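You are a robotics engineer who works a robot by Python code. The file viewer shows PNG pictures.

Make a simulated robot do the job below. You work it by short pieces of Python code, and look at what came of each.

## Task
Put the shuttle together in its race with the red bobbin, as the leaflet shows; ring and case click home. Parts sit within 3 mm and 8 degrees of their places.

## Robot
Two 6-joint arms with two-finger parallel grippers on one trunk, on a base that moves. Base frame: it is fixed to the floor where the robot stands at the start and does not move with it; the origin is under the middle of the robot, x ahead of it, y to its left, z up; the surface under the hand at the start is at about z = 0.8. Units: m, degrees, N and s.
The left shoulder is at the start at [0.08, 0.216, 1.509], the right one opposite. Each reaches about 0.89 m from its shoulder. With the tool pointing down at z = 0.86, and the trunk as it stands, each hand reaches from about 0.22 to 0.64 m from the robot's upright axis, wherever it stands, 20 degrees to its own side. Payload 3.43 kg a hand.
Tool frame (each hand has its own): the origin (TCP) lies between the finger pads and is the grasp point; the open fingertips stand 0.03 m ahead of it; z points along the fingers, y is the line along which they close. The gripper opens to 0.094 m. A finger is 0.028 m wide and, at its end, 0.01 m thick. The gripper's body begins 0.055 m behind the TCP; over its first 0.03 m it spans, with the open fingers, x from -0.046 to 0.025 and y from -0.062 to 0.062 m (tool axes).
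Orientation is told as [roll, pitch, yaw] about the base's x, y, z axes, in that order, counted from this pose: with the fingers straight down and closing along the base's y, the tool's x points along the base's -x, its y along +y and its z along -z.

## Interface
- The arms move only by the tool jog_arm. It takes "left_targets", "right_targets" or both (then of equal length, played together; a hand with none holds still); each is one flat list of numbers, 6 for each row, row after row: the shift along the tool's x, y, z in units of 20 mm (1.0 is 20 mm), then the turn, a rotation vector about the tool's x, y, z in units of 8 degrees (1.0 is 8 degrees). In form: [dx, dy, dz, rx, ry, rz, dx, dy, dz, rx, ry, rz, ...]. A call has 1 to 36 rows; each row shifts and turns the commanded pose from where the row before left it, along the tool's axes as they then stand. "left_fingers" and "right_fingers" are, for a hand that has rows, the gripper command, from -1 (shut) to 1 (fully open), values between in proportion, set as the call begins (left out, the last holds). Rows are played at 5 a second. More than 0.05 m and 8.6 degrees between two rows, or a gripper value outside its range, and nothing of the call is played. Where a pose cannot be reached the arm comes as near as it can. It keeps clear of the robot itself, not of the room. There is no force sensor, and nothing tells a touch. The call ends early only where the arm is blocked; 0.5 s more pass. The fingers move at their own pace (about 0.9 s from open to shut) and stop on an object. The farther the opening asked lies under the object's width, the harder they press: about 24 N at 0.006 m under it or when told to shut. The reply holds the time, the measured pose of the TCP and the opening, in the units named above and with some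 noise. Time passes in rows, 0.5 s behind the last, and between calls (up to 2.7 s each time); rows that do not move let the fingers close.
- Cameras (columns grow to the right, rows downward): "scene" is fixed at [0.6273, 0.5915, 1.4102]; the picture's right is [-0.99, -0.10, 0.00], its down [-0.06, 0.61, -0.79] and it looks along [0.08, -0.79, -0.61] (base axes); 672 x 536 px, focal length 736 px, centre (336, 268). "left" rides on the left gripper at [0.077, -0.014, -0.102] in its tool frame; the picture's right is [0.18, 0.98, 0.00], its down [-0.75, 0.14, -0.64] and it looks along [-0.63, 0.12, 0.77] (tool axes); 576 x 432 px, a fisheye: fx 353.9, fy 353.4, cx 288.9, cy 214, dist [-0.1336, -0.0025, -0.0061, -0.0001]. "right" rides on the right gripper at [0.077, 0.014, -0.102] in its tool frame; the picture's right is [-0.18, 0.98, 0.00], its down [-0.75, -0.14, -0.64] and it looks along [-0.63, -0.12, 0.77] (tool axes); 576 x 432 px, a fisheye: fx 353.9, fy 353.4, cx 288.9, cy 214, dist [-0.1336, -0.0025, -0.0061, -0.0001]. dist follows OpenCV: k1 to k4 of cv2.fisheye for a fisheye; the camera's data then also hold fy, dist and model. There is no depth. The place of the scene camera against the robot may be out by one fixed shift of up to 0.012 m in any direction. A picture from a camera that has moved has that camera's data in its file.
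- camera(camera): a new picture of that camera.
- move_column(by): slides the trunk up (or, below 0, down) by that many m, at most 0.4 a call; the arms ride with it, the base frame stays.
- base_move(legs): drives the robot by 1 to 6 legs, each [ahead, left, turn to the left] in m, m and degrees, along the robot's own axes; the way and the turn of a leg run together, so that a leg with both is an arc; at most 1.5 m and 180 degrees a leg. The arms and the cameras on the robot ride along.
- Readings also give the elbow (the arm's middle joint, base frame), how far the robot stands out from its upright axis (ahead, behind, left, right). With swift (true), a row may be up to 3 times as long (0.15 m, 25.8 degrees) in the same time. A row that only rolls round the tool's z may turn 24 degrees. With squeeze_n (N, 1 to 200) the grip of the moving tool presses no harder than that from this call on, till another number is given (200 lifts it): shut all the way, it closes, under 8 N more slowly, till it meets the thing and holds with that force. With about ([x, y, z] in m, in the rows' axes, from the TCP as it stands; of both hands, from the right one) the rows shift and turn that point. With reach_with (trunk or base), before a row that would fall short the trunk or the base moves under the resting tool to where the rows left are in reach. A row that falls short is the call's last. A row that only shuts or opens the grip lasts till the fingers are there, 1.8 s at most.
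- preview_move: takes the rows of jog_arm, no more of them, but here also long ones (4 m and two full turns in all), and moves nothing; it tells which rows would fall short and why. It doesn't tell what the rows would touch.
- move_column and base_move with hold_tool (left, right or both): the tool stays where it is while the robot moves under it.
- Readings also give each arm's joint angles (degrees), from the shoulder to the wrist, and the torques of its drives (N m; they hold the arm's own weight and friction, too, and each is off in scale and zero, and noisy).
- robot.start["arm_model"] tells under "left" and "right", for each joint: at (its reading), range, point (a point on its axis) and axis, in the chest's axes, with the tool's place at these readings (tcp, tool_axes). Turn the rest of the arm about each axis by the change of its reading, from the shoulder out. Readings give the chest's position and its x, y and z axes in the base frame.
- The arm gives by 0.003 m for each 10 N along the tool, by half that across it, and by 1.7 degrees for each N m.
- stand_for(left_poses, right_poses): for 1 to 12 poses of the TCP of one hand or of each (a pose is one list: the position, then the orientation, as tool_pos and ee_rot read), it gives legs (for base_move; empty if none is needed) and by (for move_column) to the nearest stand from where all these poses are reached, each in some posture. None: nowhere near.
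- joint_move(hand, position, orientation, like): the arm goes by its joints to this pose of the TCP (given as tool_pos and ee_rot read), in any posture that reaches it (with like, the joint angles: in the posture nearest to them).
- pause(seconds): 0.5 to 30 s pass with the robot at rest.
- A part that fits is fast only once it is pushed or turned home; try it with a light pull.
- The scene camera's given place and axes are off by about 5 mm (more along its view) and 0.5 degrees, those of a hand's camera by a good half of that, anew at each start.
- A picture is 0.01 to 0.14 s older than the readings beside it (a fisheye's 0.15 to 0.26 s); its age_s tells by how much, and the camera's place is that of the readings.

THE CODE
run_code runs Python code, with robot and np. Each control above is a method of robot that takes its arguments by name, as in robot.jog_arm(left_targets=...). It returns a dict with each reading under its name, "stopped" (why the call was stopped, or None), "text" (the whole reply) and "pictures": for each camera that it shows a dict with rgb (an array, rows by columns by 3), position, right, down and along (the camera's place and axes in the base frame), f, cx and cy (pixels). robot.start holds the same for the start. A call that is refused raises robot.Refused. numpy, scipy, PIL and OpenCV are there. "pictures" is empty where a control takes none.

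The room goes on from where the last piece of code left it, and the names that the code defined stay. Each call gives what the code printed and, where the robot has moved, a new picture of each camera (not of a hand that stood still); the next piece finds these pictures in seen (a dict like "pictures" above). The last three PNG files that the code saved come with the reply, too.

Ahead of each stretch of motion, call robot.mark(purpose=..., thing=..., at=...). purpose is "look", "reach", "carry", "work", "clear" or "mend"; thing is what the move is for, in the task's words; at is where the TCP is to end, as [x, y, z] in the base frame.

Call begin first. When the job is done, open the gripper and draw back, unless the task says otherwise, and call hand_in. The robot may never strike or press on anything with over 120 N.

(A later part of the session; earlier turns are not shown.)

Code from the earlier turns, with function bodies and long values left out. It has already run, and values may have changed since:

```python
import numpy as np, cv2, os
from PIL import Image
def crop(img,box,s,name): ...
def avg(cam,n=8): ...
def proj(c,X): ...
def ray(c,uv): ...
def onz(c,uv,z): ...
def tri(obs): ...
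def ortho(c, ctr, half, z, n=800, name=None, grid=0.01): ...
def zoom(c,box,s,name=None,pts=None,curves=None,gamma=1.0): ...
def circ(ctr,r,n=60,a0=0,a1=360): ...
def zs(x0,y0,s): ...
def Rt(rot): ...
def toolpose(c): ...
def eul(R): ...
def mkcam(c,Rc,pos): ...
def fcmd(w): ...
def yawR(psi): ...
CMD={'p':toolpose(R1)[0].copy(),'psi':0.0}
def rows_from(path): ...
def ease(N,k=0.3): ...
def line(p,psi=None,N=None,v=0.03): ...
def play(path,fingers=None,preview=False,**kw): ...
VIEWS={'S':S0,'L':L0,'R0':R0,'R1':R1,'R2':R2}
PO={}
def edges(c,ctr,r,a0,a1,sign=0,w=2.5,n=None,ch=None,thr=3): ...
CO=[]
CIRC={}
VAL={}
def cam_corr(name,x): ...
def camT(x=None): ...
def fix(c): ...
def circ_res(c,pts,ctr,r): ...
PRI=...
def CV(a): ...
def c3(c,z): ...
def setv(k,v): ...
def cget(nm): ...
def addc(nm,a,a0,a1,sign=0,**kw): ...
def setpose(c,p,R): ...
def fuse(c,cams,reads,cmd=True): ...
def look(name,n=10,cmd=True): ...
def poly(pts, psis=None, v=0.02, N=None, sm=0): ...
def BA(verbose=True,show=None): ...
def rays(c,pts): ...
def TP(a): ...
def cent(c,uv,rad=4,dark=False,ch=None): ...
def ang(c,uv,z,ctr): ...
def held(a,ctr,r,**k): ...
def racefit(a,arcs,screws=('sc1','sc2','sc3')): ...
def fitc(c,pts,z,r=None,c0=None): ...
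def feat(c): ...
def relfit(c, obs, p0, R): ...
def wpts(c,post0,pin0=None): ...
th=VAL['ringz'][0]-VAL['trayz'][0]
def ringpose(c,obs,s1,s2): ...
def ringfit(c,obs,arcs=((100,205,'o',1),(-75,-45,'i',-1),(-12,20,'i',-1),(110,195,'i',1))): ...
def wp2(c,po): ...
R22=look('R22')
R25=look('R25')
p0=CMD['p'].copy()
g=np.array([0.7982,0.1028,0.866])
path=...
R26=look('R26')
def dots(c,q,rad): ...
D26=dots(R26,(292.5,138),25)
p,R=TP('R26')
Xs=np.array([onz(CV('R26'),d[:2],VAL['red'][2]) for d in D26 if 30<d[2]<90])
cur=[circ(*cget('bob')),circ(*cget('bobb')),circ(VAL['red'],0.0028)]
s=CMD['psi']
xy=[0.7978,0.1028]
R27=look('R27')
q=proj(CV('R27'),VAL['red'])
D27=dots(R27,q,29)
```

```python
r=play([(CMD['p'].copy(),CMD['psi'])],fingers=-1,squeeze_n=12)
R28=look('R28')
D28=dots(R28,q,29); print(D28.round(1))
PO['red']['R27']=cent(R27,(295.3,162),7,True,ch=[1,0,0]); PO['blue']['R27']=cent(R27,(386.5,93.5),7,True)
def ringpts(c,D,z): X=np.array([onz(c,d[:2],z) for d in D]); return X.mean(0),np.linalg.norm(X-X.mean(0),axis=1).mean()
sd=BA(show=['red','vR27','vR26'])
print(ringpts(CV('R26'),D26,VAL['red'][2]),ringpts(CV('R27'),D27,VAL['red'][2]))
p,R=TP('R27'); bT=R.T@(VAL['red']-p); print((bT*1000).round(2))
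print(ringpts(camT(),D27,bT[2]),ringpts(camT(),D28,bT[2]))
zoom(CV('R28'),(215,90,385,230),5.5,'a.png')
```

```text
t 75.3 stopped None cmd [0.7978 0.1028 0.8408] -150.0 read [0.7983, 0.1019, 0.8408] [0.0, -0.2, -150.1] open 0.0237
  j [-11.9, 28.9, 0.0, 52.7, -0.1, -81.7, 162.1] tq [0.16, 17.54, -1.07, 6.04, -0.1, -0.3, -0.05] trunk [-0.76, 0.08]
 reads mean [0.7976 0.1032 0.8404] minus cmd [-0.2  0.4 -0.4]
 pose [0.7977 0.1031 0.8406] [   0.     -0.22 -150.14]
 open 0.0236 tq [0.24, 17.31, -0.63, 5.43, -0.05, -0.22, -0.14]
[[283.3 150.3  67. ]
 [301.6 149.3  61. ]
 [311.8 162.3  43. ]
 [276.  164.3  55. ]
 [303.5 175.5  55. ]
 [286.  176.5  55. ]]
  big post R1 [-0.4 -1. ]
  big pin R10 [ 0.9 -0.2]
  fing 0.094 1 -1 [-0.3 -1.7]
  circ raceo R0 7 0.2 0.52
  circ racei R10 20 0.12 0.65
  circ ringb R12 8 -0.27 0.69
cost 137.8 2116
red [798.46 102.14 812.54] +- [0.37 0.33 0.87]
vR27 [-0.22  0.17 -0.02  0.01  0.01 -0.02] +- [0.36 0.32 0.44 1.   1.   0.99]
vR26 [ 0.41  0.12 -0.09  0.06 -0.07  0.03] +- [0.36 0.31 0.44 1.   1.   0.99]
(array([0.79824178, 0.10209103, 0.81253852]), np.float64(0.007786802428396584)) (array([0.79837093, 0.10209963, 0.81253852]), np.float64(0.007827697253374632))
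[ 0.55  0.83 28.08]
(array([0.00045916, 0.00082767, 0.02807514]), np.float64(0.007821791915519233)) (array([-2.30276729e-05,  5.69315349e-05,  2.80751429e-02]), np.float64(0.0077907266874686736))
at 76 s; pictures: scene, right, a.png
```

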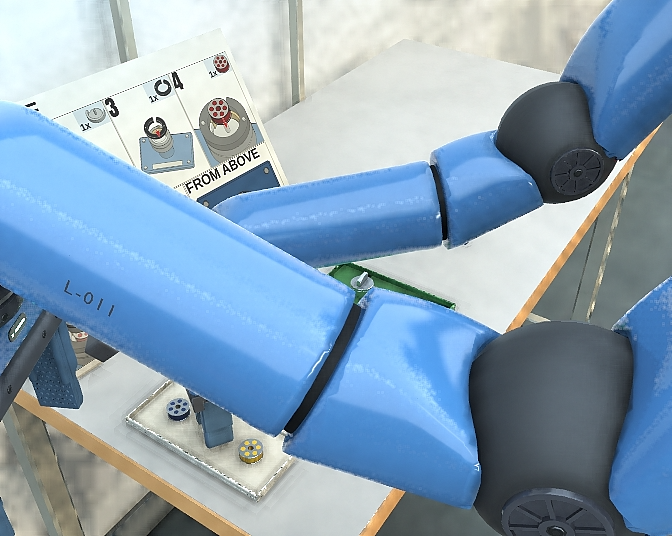

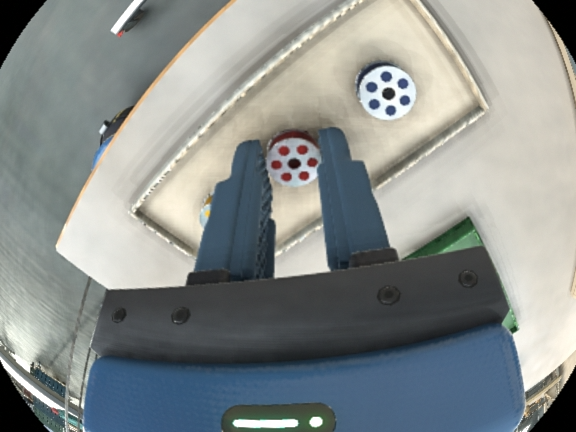

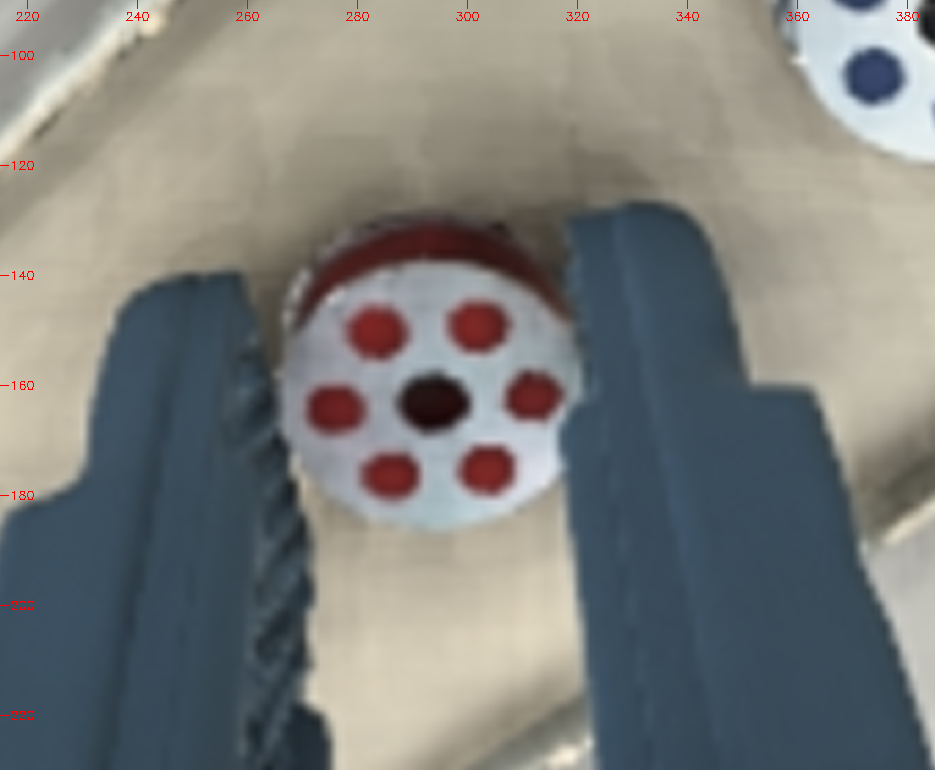

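```python
robot.mark(purpose='carry',thing='red bobbin',at=[0.537,-0.356,0.911])
print(VAL['post3'])
p0=CMD['p'].copy(); g=np.array([0.5365,-0.3553,0.922])
path=poly([p0+[0,0,0.018],p0+[-0.012,-0.02,0.048],[0.68,-0.10,0.932],[0.552,-0.328,0.94],[0.538,-0.353,0.932],g],[-150,-148,-134,-119,-117.5,-117.5],v=0.04)
print(len(path))
r=play(path)
R29=look('R29')
D29=dots(R29,q,29); print(D29.round(1))
rt=c3(VAL['racec'],VAL['racez'][0]+th)
zoom(CV('R29'),(200,65,390,235),5.5,'a.png',curves=[circ(rt,VAL['ringRo'][0]),circ(rt,VAL['ringRi'][0]),circ(VAL['post3'],0.0022)],gamma=0.6)
S29=avg('scene',4); zoom(S29,(425,125,495,205),11,'b.png',gamma=0.7)
```

```text
[ 0.53681579 -0.3561578   0.87650731]
17
t 79.5 stopped None cmd [ 0.5365 -0.3553  0.922 ] -117.5 read [0.5363, -0.3573, 0.9218] [0.0, 0.0, -117.7] open 0.0236
  j [55.6, 12.0, 0.0, 92.6, 0.2, -104.6, 62.0] tq [0.11, 12.69, -1.01, 5.94, -0.14, -0.13, -0.04] trunk [-0.76, 0.08]
 reads mean [ 0.5364 -0.3565  0.9218] minus cmd [-0.1 -1.2 -0.2]
 pose [ 0.5364 -0.3561  0.9219] [ 6.0000e-02  3.0000e-02 -1.1766e+02]
 open 0.0236 tq [0.09, 12.86, -0.88, 5.92, -0.04, -0.22, -0.02]
[[287.7 137.  182. ]
 [301.3 149.3  62. ]
 [283.  150.5  59. ]
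 [311.3 162.2  51. ]
 [275.6 164.   31. ]
 [303.4 175.2  53. ]
 [285.6 176.5  42. ]]
at 80 s; pictures: scene, right, a.png, b.png
```

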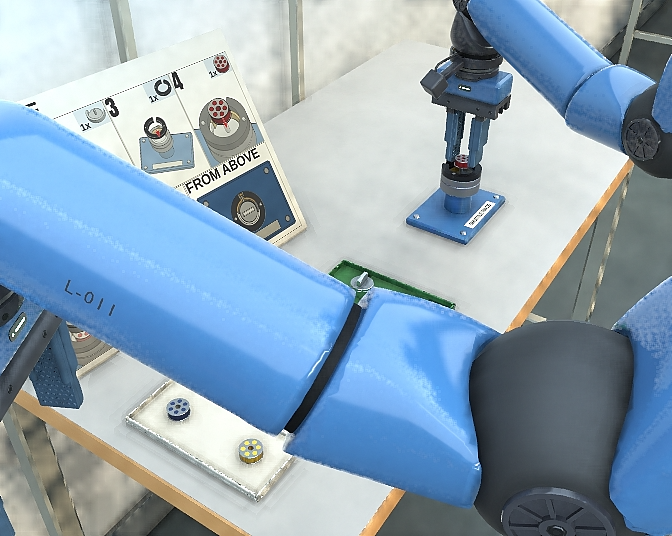

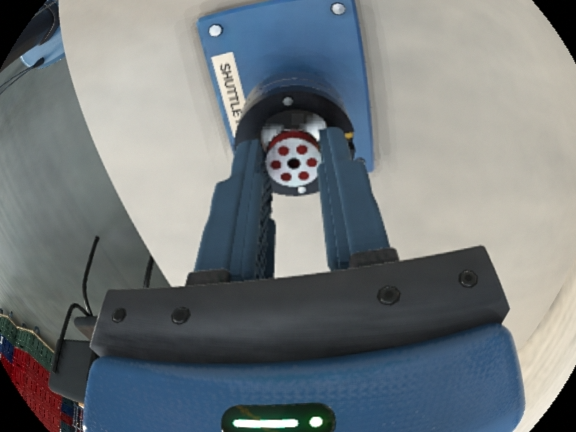

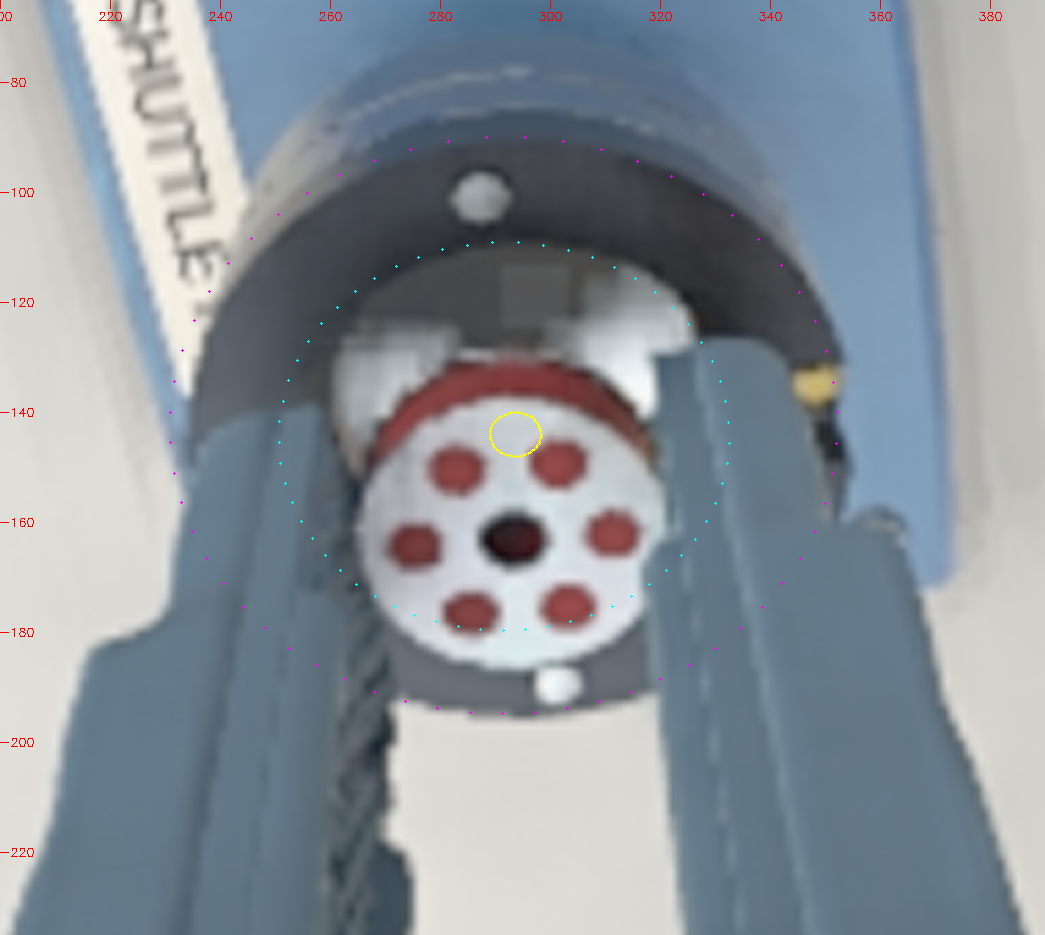

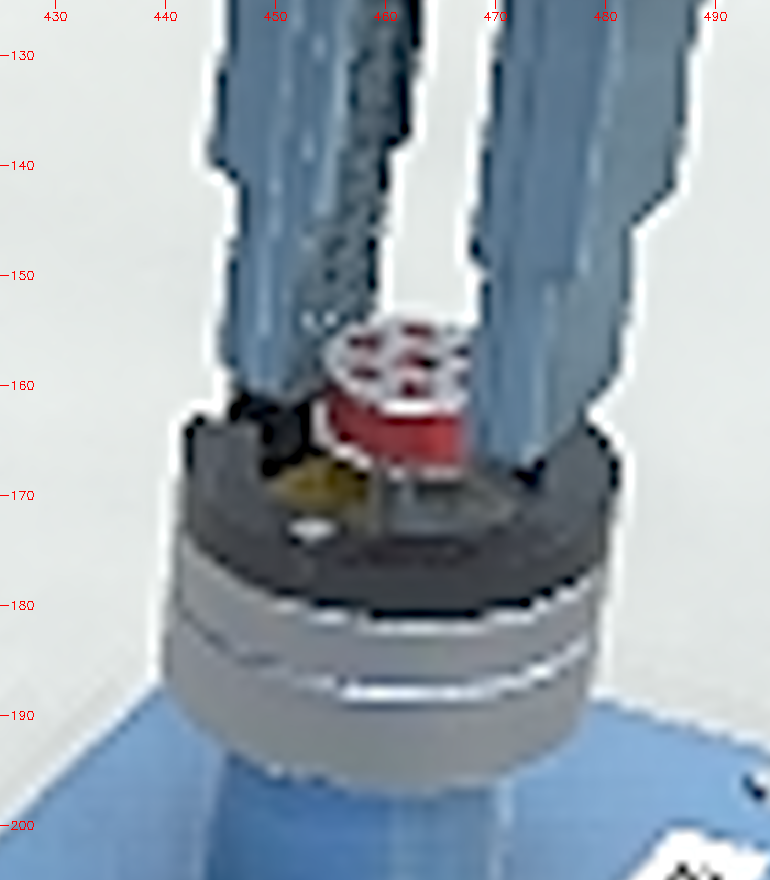

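```python
# drop views that carry no observations to keep the fit quick
def prune():
    used={a for o in PO.values() for a in o}|{c[1] for c in CO}|{'R5','R12'}
    for a in list(VIEWS):
        if a[0]=='R' and a not in used and a not in KEEP:
            OLD[a]=VIEWS.pop(a); VAL.pop('v'+a,None); PRI.pop('v'+a,None)
OLD={}; KEEP={'R25','R22','R29'}
setv('rwc',VAL['racec']); setv('rwz',VAL['racez'][0]+th)
CIRC.update({'rwo':('rwc','rwz','ringRo'),'rwi':('rwc','rwz','ringRi')})
PO['rs1']={'R25':cent(R25,(241,173),7),'R29':cent(R29,(287.4,100.8),7)}; PO['rs2']={'R25':cent(R25,(351,161),7),'R29':cent(R29,(301.5,189.5),5)}
for a,c in (('R25',R25),('R22',R22)):
    po=cent(c,proj(CV(a),VAL['post3']),4); PO['post3'][a]=(po[0],po[1]-0.8)
    for k in ('sc3','sc4'): PO[k][a]=cent(c,cent(c,proj(CV(a),VAL[k]),9),6)
for k in ('sc2','sc3'): PO[k]['R29']=cent(R29,cent(R29,proj(CV('R29'),VAL[k]),9),6)
prune(); BA(False)
for a in ('R25','R22'):
    addc('rwo',a,115,190,1,w=3); addc('rwi',a,-75,-45,-1,w=3); addc('rwi',a,-12,20,-1,w=3); addc('rwi',a,115,190,1,w=3)
addc('rwo','R29',-135,-100,1,w=3); addc('rwi','R29',0,50,-1,w=3); addc('rwo','R29',10,80,1,w=2.5,ch=[-1,0,1],thr=1)
sd=BA(show=['camR','post3','rs1','rs2','rwc','rwz','racec','racez','vR29'])
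D29=D29[1:]; bT=ringpts(camT(),D29,0.0281)[0]; print('bobbin',bT,ringpts(camT(),D29,0.0281)[1],onz(camT(),cent(R29,(293.5,163),7,True,ch=[1,0,0]),0.0281))
p,R=TP('R29'); pT=R.T@(VAL['post3']-p); print('post in tool',(pT*1000).round(2),'shift',(R@(pT-bT)*1000).round(2),'p-cmd',((p-CMD['p'])*1000).round(2),'ring top',(R.T@(np.array(cget('rwo')[0])-p)*1000).round(2))
ct=camT(); ct['rgb']=R29['rgb']
zoom(ct,(258,120,328,195),12,'a.png',curves=[circ(bT,VAL['bobR'][0]),circ(bT+[0,0,0.0096],VAL['bobR'][0]),circ(bT,0.0028)],gamma=0.7)
```

```text
big post R1 [-0.4 -1. ]
  big sc2 R29 [-0.7 -1.9]
  big pin R10 [ 0.9 -0.2]
  fing 0.094 1 -1 [-0.2 -1.6]
  circ raceo R0 7 0.21 0.52
  circ racei R10 20 0.11 0.65
  circ ringb R12 8 -0.27 0.68
  circ rwi R29 10 -0.06 0.84
cost 170.1 2165
camR [ 2.67 -2.2   0.1  -1.79 -1.8  -4.32] +- [0.33 0.23 0.75 1.06 1.64 1.22]
post3 [ 536.85 -356.18  876.58] +- [0.22 0.21 0.77]
rs1 [ 547.96 -334.91  879.3 ] +- [0.3  0.28 0.89]
rs2 [ 523.9  -376.99  879.74] +- [0.37 0.29 0.91]
rwc [ 536.08 -356.02] +- [0.24 0.22]
rwz [878.56] +- [0.79]
racec [ 535.98 -355.76] +- [0.2 0.2]
racez [870.65] +- [0.76]
vR29 [-0.91  0.49 -0.21  0.56 -0.11 -0.16] +- [0.25 0.29 0.35 1.03 0.98 0.99]
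bobbin [ 4.43235956e-05 -1.30439231e-04  2.81000000e-02] 0.007759676296621176 [ 8.79942782e-05 -3.03760277e-04  2.81000000e-02]
post in tool [ 0.09  1.39 45.1 ] shift [  1.39  -0.65 -16.99] p-cmd [-0.98 -0.34 -0.32] ring top [-0.13  0.64 43.12]
at 80 s; pictures: a.png
```

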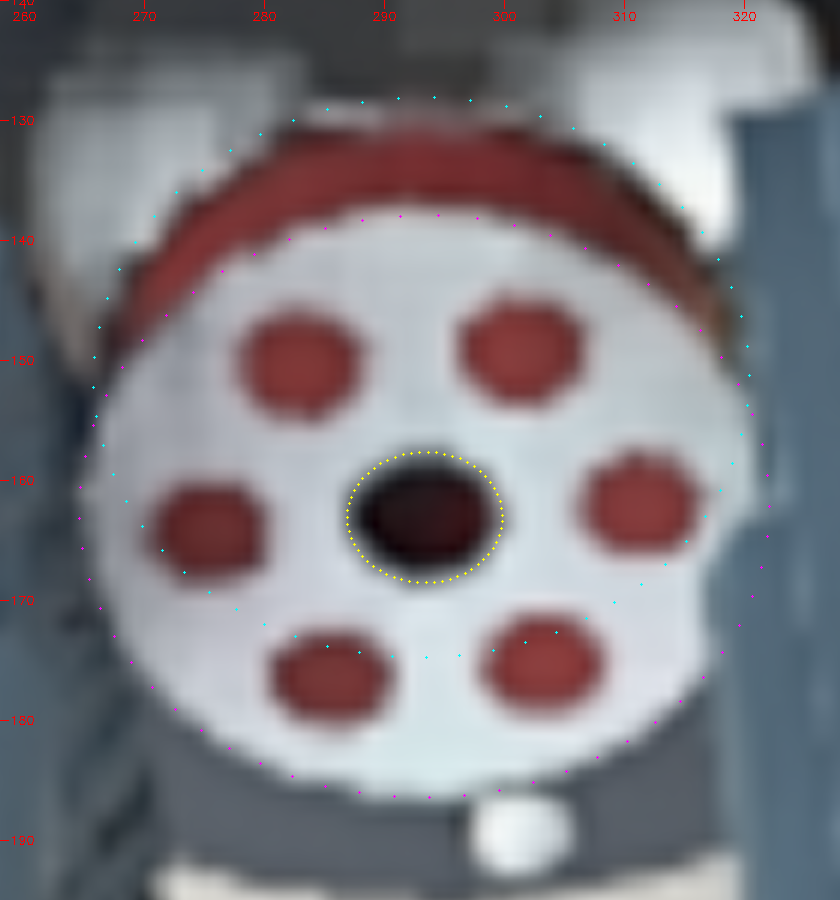

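```python
PO['sc2'].pop('R29')
p=CMD['p']+[0.0011,-0.0005,0]; s=CMD['psi']
r=play([(p+[0,0,-dz],s) for dz in (0.001,0.003,0.0048,0.0056)])
def ringview(a):
    c=VIEWS[a]; KEEP.add(a)
    PO['rs1'][a]=cent(c,cent(c,proj(CV(a),VAL['rs1']),8),7); PO['rs2'][a]=cent(c,cent(c,proj(CV(a),VAL['rs2'])+[0,1],4),5)
    PO['sc3'][a]=cent(c,cent(c,proj(CV(a),VAL['sc3']),9),6)
    BA(False)
    addc('rwo',a,-135,-100,1,w=2.5); addc('rwi',a,0,35,-1,w=2.5); addc('rwo',a,10,80,1,w=2,ch=[-1,0,1],thr=1)
    BA(show=['v'+a])
    p,R=TP(a); pT=R.T@(VAL['post3']-p); print('post in tool',(pT*1000).round(2),'shift',(R@(pT-bT)*1000).round(2),'p-cmd',((p-CMD['p'])*1000).round(2),'ring top',(R.T@(np.array(cget('rwo')[0])-p)*1000).round(2))
    zoom(CV(a),(200,65,390,235),5.5,'a.png',curves=[circ(*cget('rwo')),circ(*cget('rwi')),circ(VAL['post3'],0.0022)],gamma=0.6,pts=[PO['rs1'][a],PO['rs2'][a]])
R30=look('R30'); ringview('R30')
```

```text
t 81.0 stopped None cmd [ 0.5376 -0.3558  0.9164] -117.5 read [0.5373, -0.357, 0.9175] [0.0, 0.0, -117.7] open 0.0236
  j [55.4, 12.1, 0.0, 91.7, 0.2, -103.8, 62.3] tq [0.34, 13.35, -0.92, 5.8, -0.02, -0.13, -0.03] trunk [-0.76, 0.08]
 reads mean [ 0.5378 -0.3563  0.9172] minus cmd [ 0.2 -0.5  0.8]
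 pose [ 0.5377 -0.3561  0.9169] [ 3.0000e-02 -1.0000e-02 -1.1762e+02]
 open 0.0236 tq [0.68, 13.18, -1.15, 5.95, -0.08, -0.22, -0.07]
  big post R1 [-0.4 -1. ]
  big pin R10 [ 0.9 -0.2]
  fing 0.094 1 -1 [-0.2 -1.7]
  circ raceo R0 7 0.19 0.52
  circ racei R10 20 0.12 0.64
  circ ringb R12 8 -0.26 0.68
  circ rwi R29 10 -0.1 0.85
cost 164.8 2207
vR30 [-0.15  0.14  0.14 -0.14 -0.08 -0.11] +- [0.22 0.26 0.32 0.98 0.98 0.98]
post in tool [-0.5  -0.6  40.67] shift [ -0.67  -0.27 -12.57] p-cmd [-0.01 -0.19  0.69] ring top [-0.8  -1.04 38.17]
at 81 s; pictures: scene, right, a.png
```

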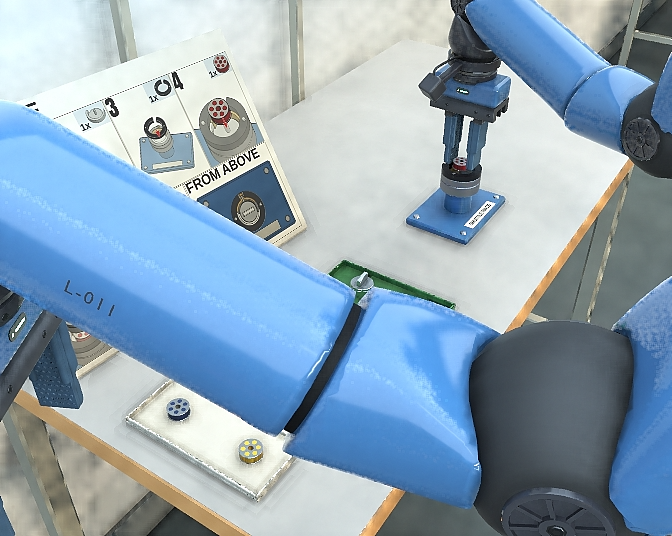

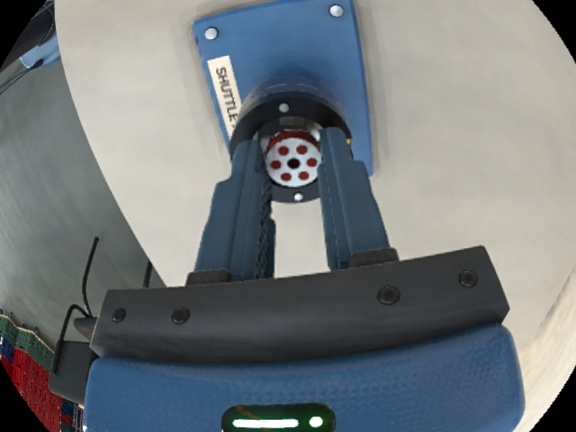

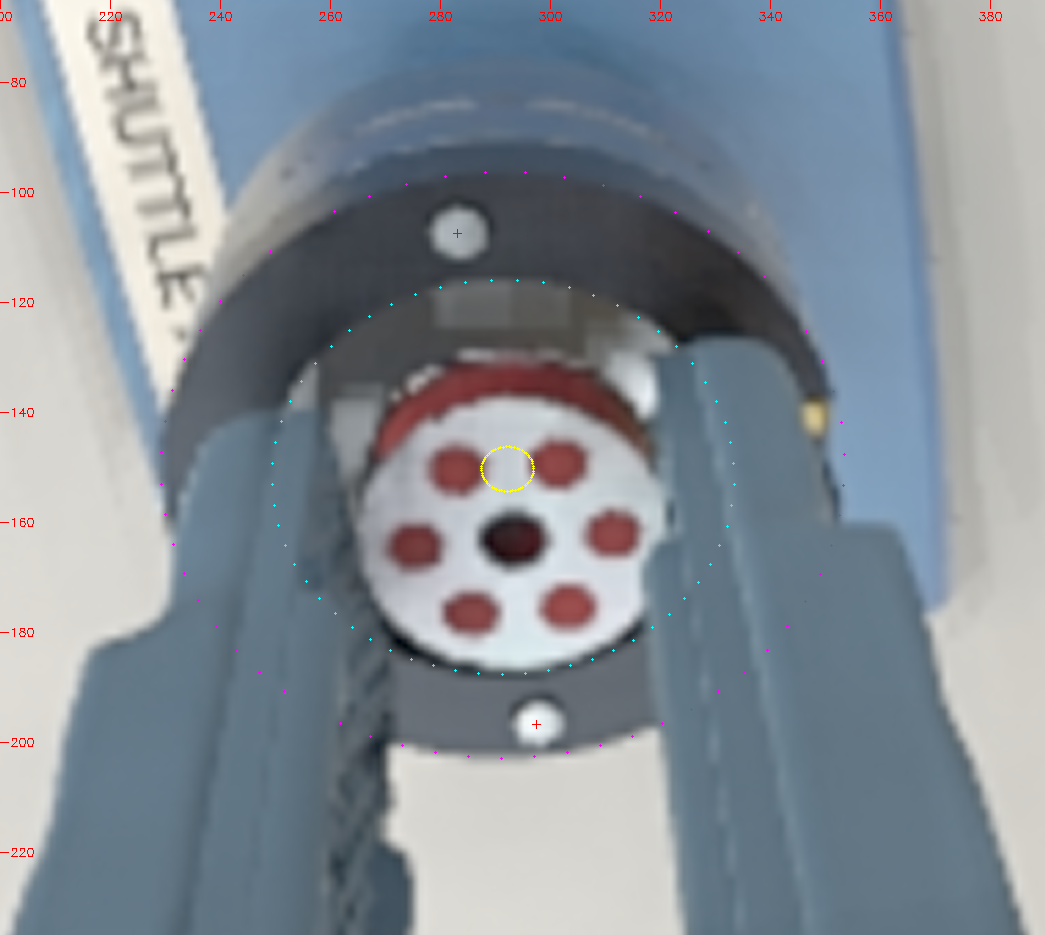

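```python
s=CMD['psi']; xy=[0.5369,-0.356]
r=play([(np.array([*xy,z]),s) for z in (0.916,0.915,0.9138,0.9126,0.9116,0.9109)])
R31=look('R31'); ringview('R31')
print(dots(R31,q,29).round(1))
```

```text
t 83.1 stopped None cmd [ 0.5369 -0.356   0.9109] -117.5 read [0.5362, -0.3566, 0.912] [0.0, 0.0, -117.7] open 0.0236
  j [55.5, 12.0, 0.0, 91.0, 0.2, -102.9, 62.1] tq [0.26, 13.6, -0.82, 5.71, -0.21, -0.14, -0.05] trunk [-0.76, 0.08]
 reads mean [ 0.536  -0.3563  0.9112] minus cmd [-0.9 -0.3  0.3]
 pose [ 0.5363 -0.3562  0.9111] [ 6.0000e-02  5.0000e-02 -1.1768e+02]
 open 0.0236 tq [0.45, 13.25, -0.58, 5.97, -0.06, -0.25, -0.03]
  big post R1 [-0.4 -1. ]
  big pin R10 [ 0.9 -0.2]
  fing 0.094 1 -1 [-0.2 -1.7]
  circ raceo R0 7 0.19 0.52
  circ racei R10 20 0.12 0.64
  circ ringb R12 8 -0.26 0.68
  circ rwi R29 10 -0.12 0.85
  circ rwi R31 4 0.42 0.24
cost 172.5 2249
vR31 [ 0.13 -0.32  0.41 -0.16 -0.17 -0.04] +- [0.21 0.24 0.32 0.98 0.98 0.98]
post in tool [ 0.48  0.18 35.12] shift [ 0.49  0.24 -7.02] p-cmd [-0.5  -0.49  0.62] ring top [ 0.2 -0.3 32.7]
[[292.8 133.8   7. ]
 [279.7 137.6  47. ]
 [301.4 149.2  62. ]
 [283.  150.4  60. ]
 [311.5 162.1  51. ]
 [275.6 164.1  27. ]
 [303.4 175.2  53. ]
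 [285.8 176.5  40. ]]
at 84 s; pictures: scene, right, a.png
```

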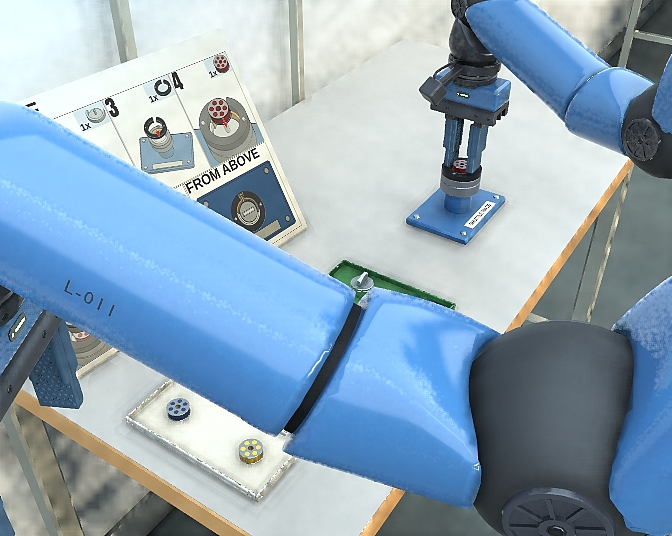

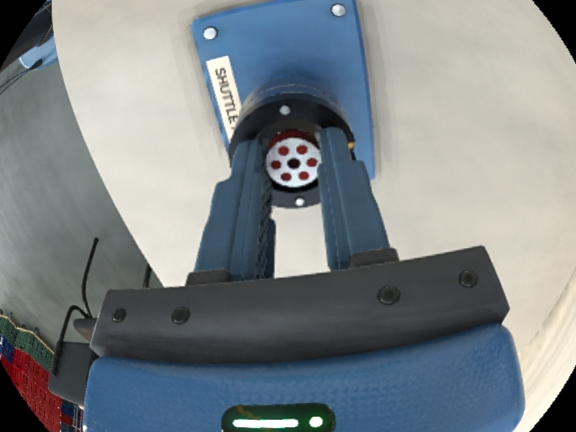

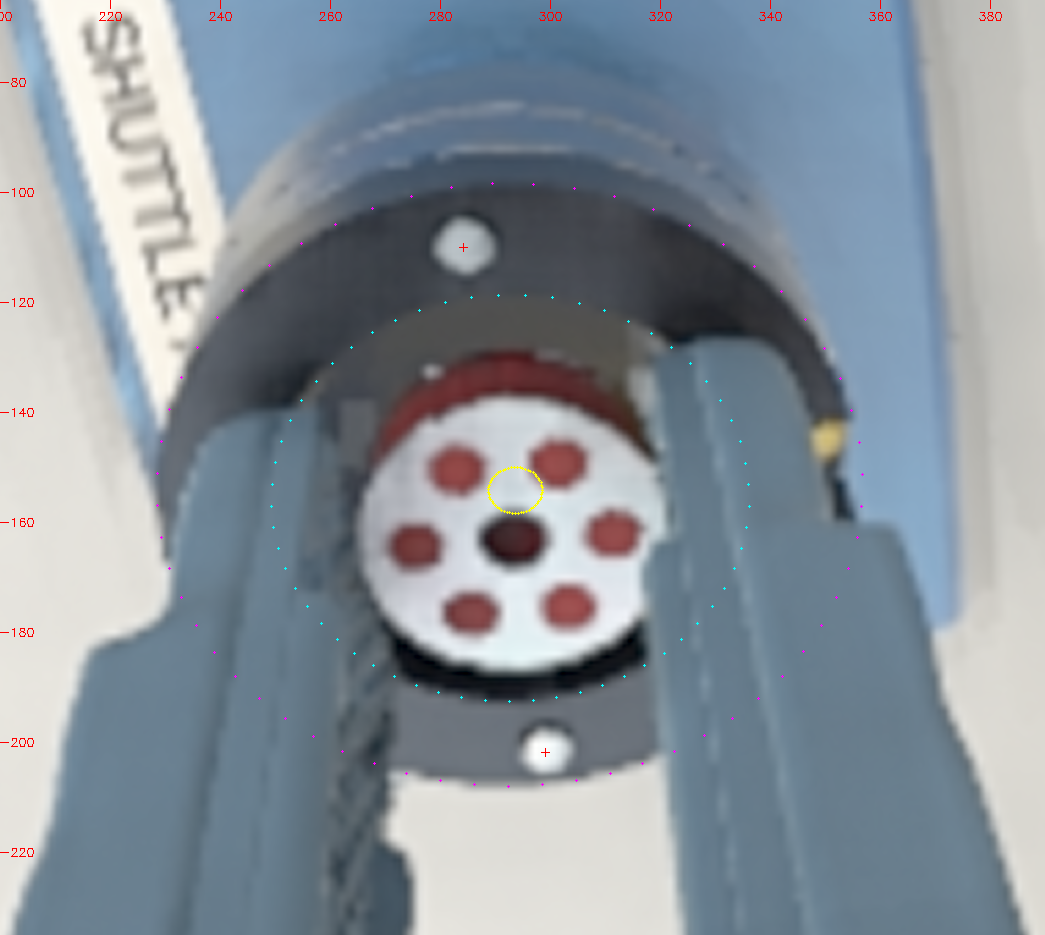

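```python
robot.mark(purpose='clear',thing='red bobbin',at=[0.537,-0.356,0.93])
r=play([(CMD['p'].copy(),CMD['psi'])],fingers=fcmd(0.034))
R32=look('R32'); ringview('R32')
D32=dots(R32,(293,150),28); print(D32.round(1))
zoom(CV('R32'),(235,95,355,205),8,'b.png',gamma=0.6)
S32=avg('scene',4); zoom(S32,(425,135,495,205),12,'c.png',gamma=0.7)
```

```text
t 84.3 stopped None cmd [ 0.5369 -0.356   0.9109] -117.5 read [0.5366, -0.3567, 0.9118] [0.0, 0.0, -117.7] open 0.0341
  j [55.5, 12.0, 0.0, 90.9, 0.1, -102.8, 62.2] tq [0.64, 13.24, -1.16, 5.96, -0.07, -0.24, -0.05] trunk [-0.76, 0.08]
 reads mean [ 0.5363 -0.3564  0.9109] minus cmd [-0.6 -0.4  0. ]
 pose [ 0.5365 -0.3563  0.9109] [ 6.0000e-02  5.0000e-02 -1.1768e+02]
 open 0.0341 tq [0.52, 13.26, -1.06, 5.82, -0.06, -0.22, -0.04]
  big post R1 [-0.4 -1. ]
  big pin R10 [ 0.9 -0.2]
  fing 0.094 1 -1 [-0.3 -1.7]
  circ raceo R0 7 0.19 0.52
  circ racei R10 20 0.12 0.64
  circ ringb R12 8 -0.26 0.68
  circ rwi R29 10 -0.12 0.84
  circ rwi R31 4 0.44 0.24
  circ rwi R32 5 -0.36 1.07
cost 186.2 2292
vR32 [ 0.17 -0.43  0.12 -0.12  0.02  0.04] +- [0.2  0.23 0.29 0.98 0.97 0.97]
post in tool [ 0.56 -0.14 34.64] shift [ 0.24  0.46 -6.54] p-cmd [-0.25 -0.68  0.15] ring top [ 0.28 -0.66 32.28]
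[[300.9 138.4  56. ]
 [283.5 139.5  52. ]
 [310.4 150.9  52. ]
 [276.3 152.9  41. ]
 [302.6 163.7  47. ]
 [286.1 164.9  48. ]]
at 85 s; pictures: scene, right, a.png, b.png, c.png
```

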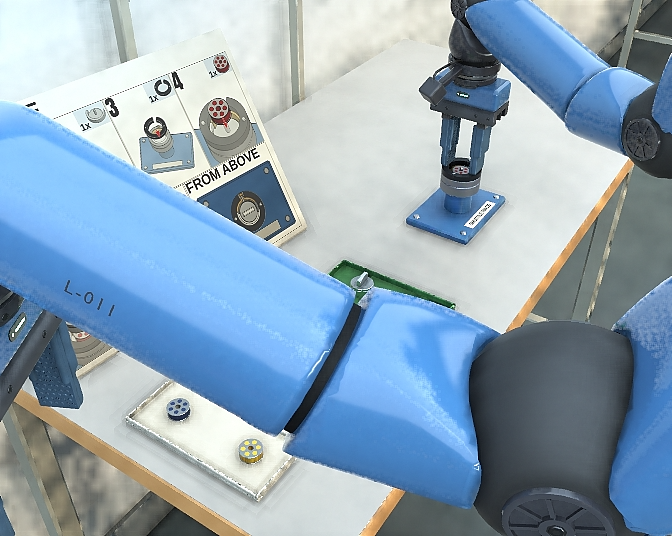

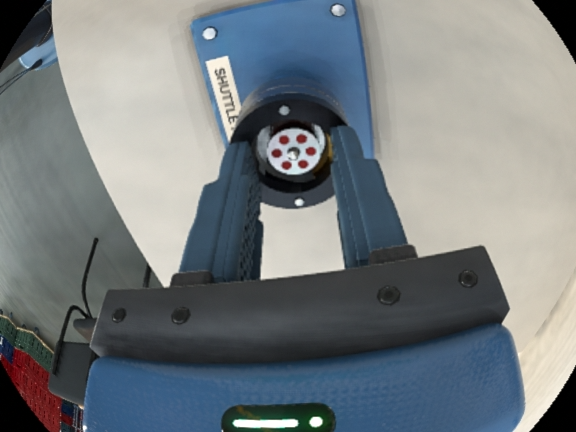

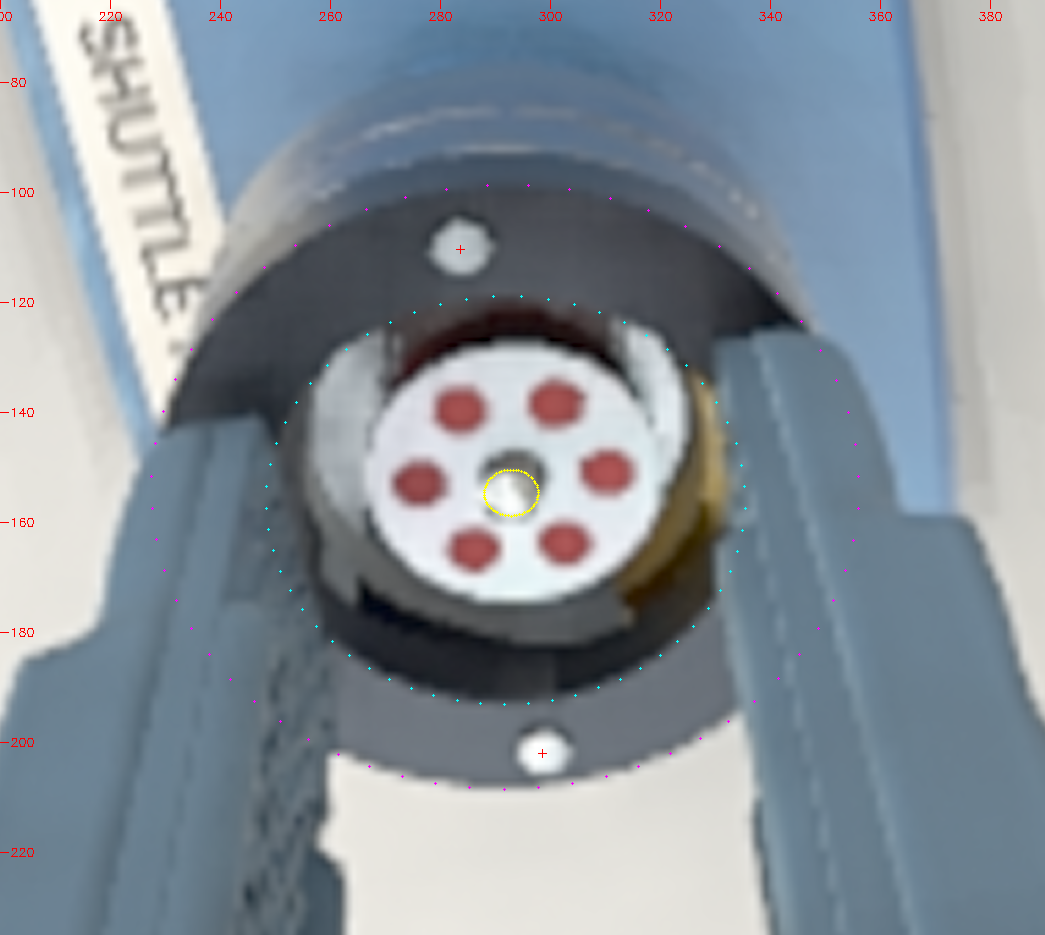

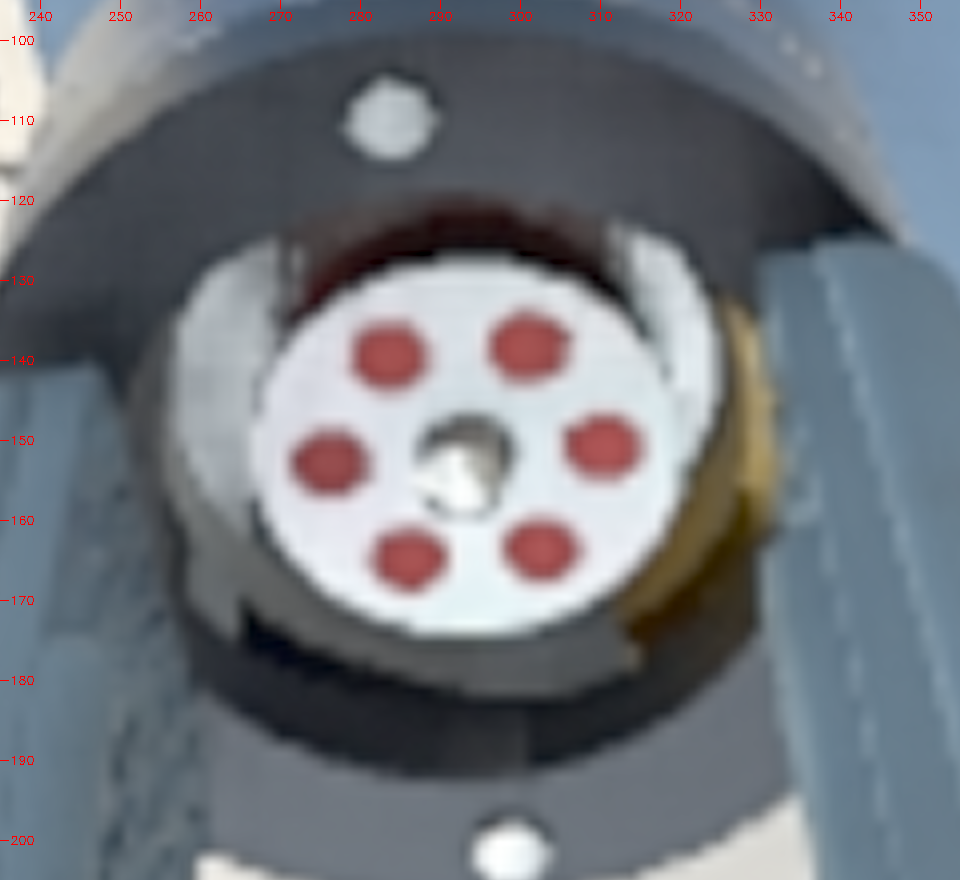

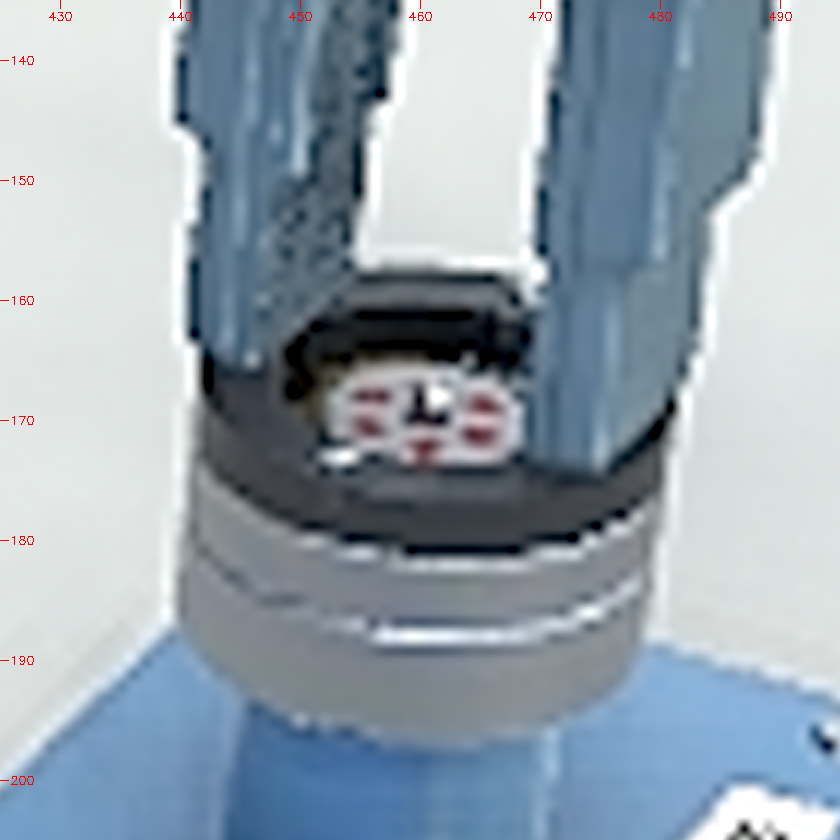

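```python
for z in (0.8727,0.8737,0.8747): 
    c_,r_=ringpts(CV('R32'),D32,z); print(z,((c_-VAL['post3'])*1000).round(2),round(r_*1000,3))
CO[:]=[c for c in CO if not (c[0]=='rwi' and c[1] in ('R29','R31','R32','R30'))]
robot.mark(purpose='reach',thing='bobbin case',at=[0.663,-0.148,0.85])
p0=CMD['p'].copy(); g=np.array([0.6632,-0.148,0.876])
path=poly([p0+[0,0,0.010],p0+[0.012,0.02,0.020],[0.615,-0.228,0.92],[0.656,-0.16,0.892],g],[-117.5,-117.3,-115,-113.3,-113],v=0.035)
print(len(path))
r=play(path,fingers=fcmd(0.030))
R33=look('R33')
zoom(CV('R33'),(225,70,365,200),7.5,'a.png',gamma=0.8)
```

```text
0.8727 [-0.24 -0.69 -3.71] 7.848
0.8737 [ 0.1  -0.23 -2.71] 7.792
0.8747 [ 0.44  0.24 -1.71] 7.736
9
t 87.1 stopped None cmd [ 0.6632 -0.148   0.876 ] -113.0 read [0.6603, -0.1495, 0.8751] [0.0, 0.1, -113.2] open 0.0298
  j [21.5, 6.2, 0.0, 91.8, 0.1, -98.1, 91.7] tq [1.08, 11.17, -0.98, 6.29, 0.02, -0.13, -0.11] trunk [-0.76, 0.08]
 reads mean [ 0.6607 -0.1487  0.8753] minus cmd [-2.5 -0.7 -0.7]
 pose [ 0.6615 -0.1485  0.8755] [ 4.0000e-02  1.0000e-01 -1.1317e+02]
 open 0.0298 tq [0.59, 11.0, -0.77, 5.84, -0.06, -0.22, -0.04]
at 88 s; pictures: scene, right, a.png
```

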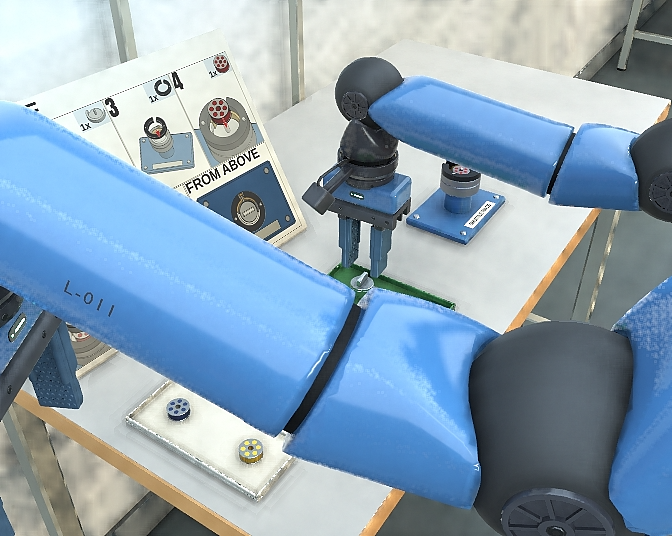

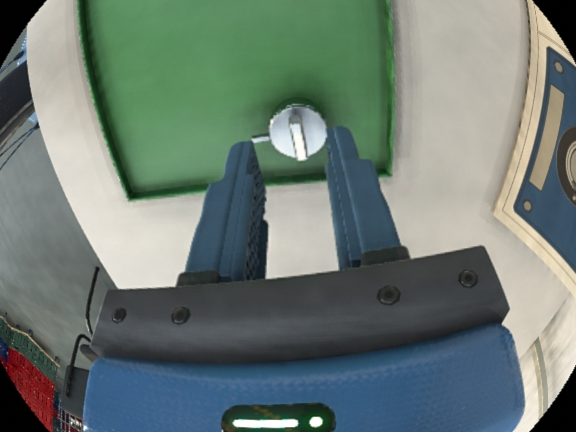

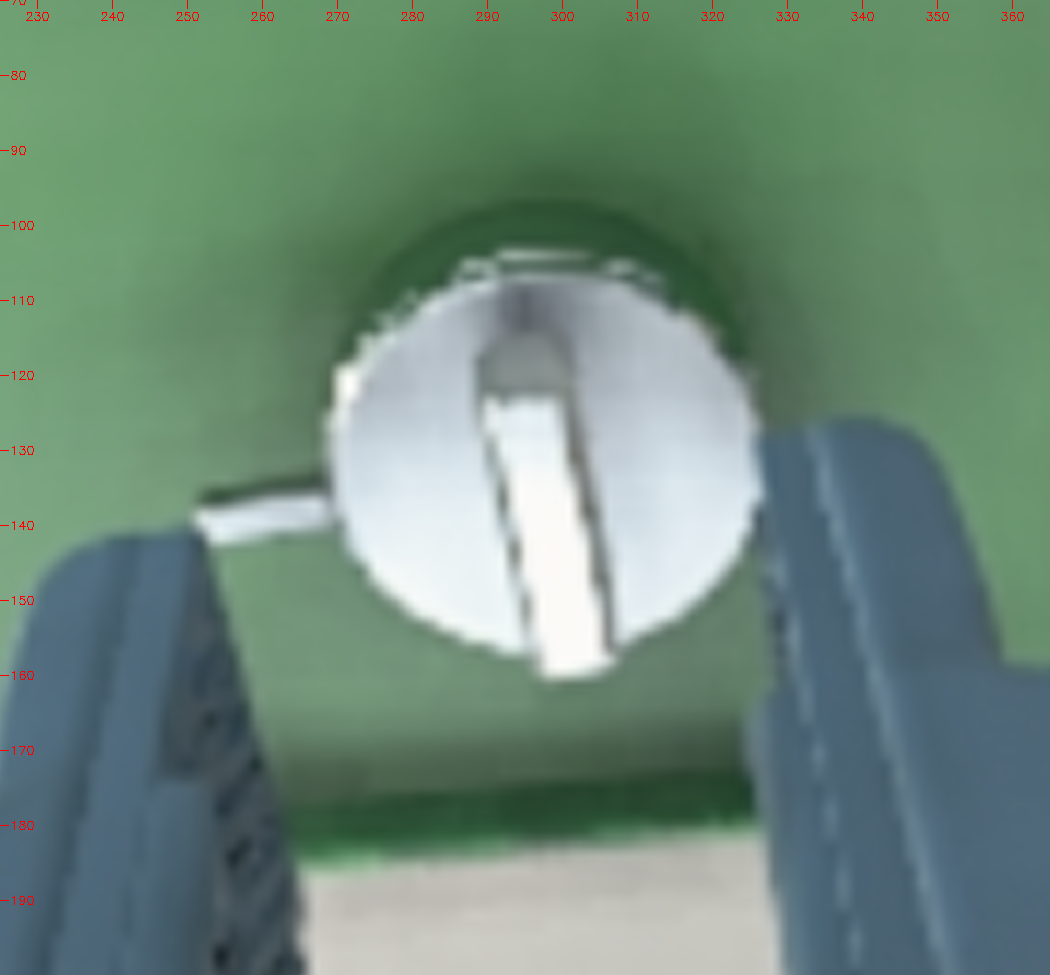

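```python
setv('casec',[0.6633,-0.1485]); setv('casez',0.8185); setv('caseR',0.0146); setv('caseRb',0.0150)
CIRC.update({'case':('casec','casez','caseR'),'caseb':('casec','trayz','caseRb')})
KEEP.add('R33')
X=onz(CV('R33'),(298,132),0.8185); setv('casec',X[:2]); print(X)
for it in range(2):
    CO[:]=[c for c in CO if not c[0].startswith('case')]
    addc('case','R33',175,320,-1,w=3,ch=[1,-1,1]); addc('case','R33',-10,150,-1,w=2,ch=[1,-1,1]); addc('caseb','R33',30,105,1,w=3)
    addc('case','S',190,235,-1,w=1.5,ch=[1,-1,1]); addc('case','S',290,360,-1,w=1.5,ch=[1,-1,1]); addc('caseb','S',40,130,1,w=1.5)
    addc('case','R1',-70,60,-1,w=2.5,ch=[1,-1,1])
    addc('case','R11',-70,40,-1,w=2.5,ch=[1,-1,1]); addc('caseb','R11',60,115,1,w=2.5)
    sd=BA(it==1,show=['casec','casez','caseR','caseRb','trayz','vR33'])
p,R=TP('R33'); print('p-cmd',((p-CMD['p'])*1000).round(2),(R.T@(np.array(cget('case')[0])-p)*1000).round(2))
cur=[circ(*cget('case')),circ(*cget('caseb'))]
Image.fromarray(np.hstack([zoom(CV('R33'),(245,90,335,170),7,curves=cur),zoom(CV('S'),(342,265,382,305),14,curves=cur)])).save('a.png')
Image.fromarray(np.hstack([zoom(CV('R11'),(205,205,275,275),8,curves=cur),zoom(CV('R22'),(5,138,55,188),11.2,curves=cur)])).save('b.png')
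ortho(CV('R33'),VAL['casec'],0.028,VAL['casez'][0],840,'c.png',0.005)
```

```text
[ 0.66421955 -0.14911882  0.8185    ]
  big post R1 [-0.4 -1. ]
  big pin R10 [ 0.9 -0.2]
  fing 0.094 1 -1 [-0.3 -1.7]
  circ raceo R0 7 0.17 0.52
  circ racei R10 20 0.13 0.64
  circ ringb R12 8 -0.28 0.69
  circ case R33 26 0.05 0.62
  circ case R33 32 -0.03 0.59
cost 182.1 2457
casec [ 663.22 -149.44] +- [0.22 0.38]
casez [817.01] +- [0.85]
caseR [14.86] +- [0.08]
caseRb [14.88] +- [0.24]
trayz [803.02] +- [0.76]
vR33 [-0.36  0.35 -0.02  0.14  0.21  0.  ] +- [0.27 0.28 0.45 1.   1.   1.  ]
p-cmd [-2.05 -0.13 -0.5 ] [-0.5   2.39 58.49]
at 88 s; pictures: a.png, b.png, c.png
```

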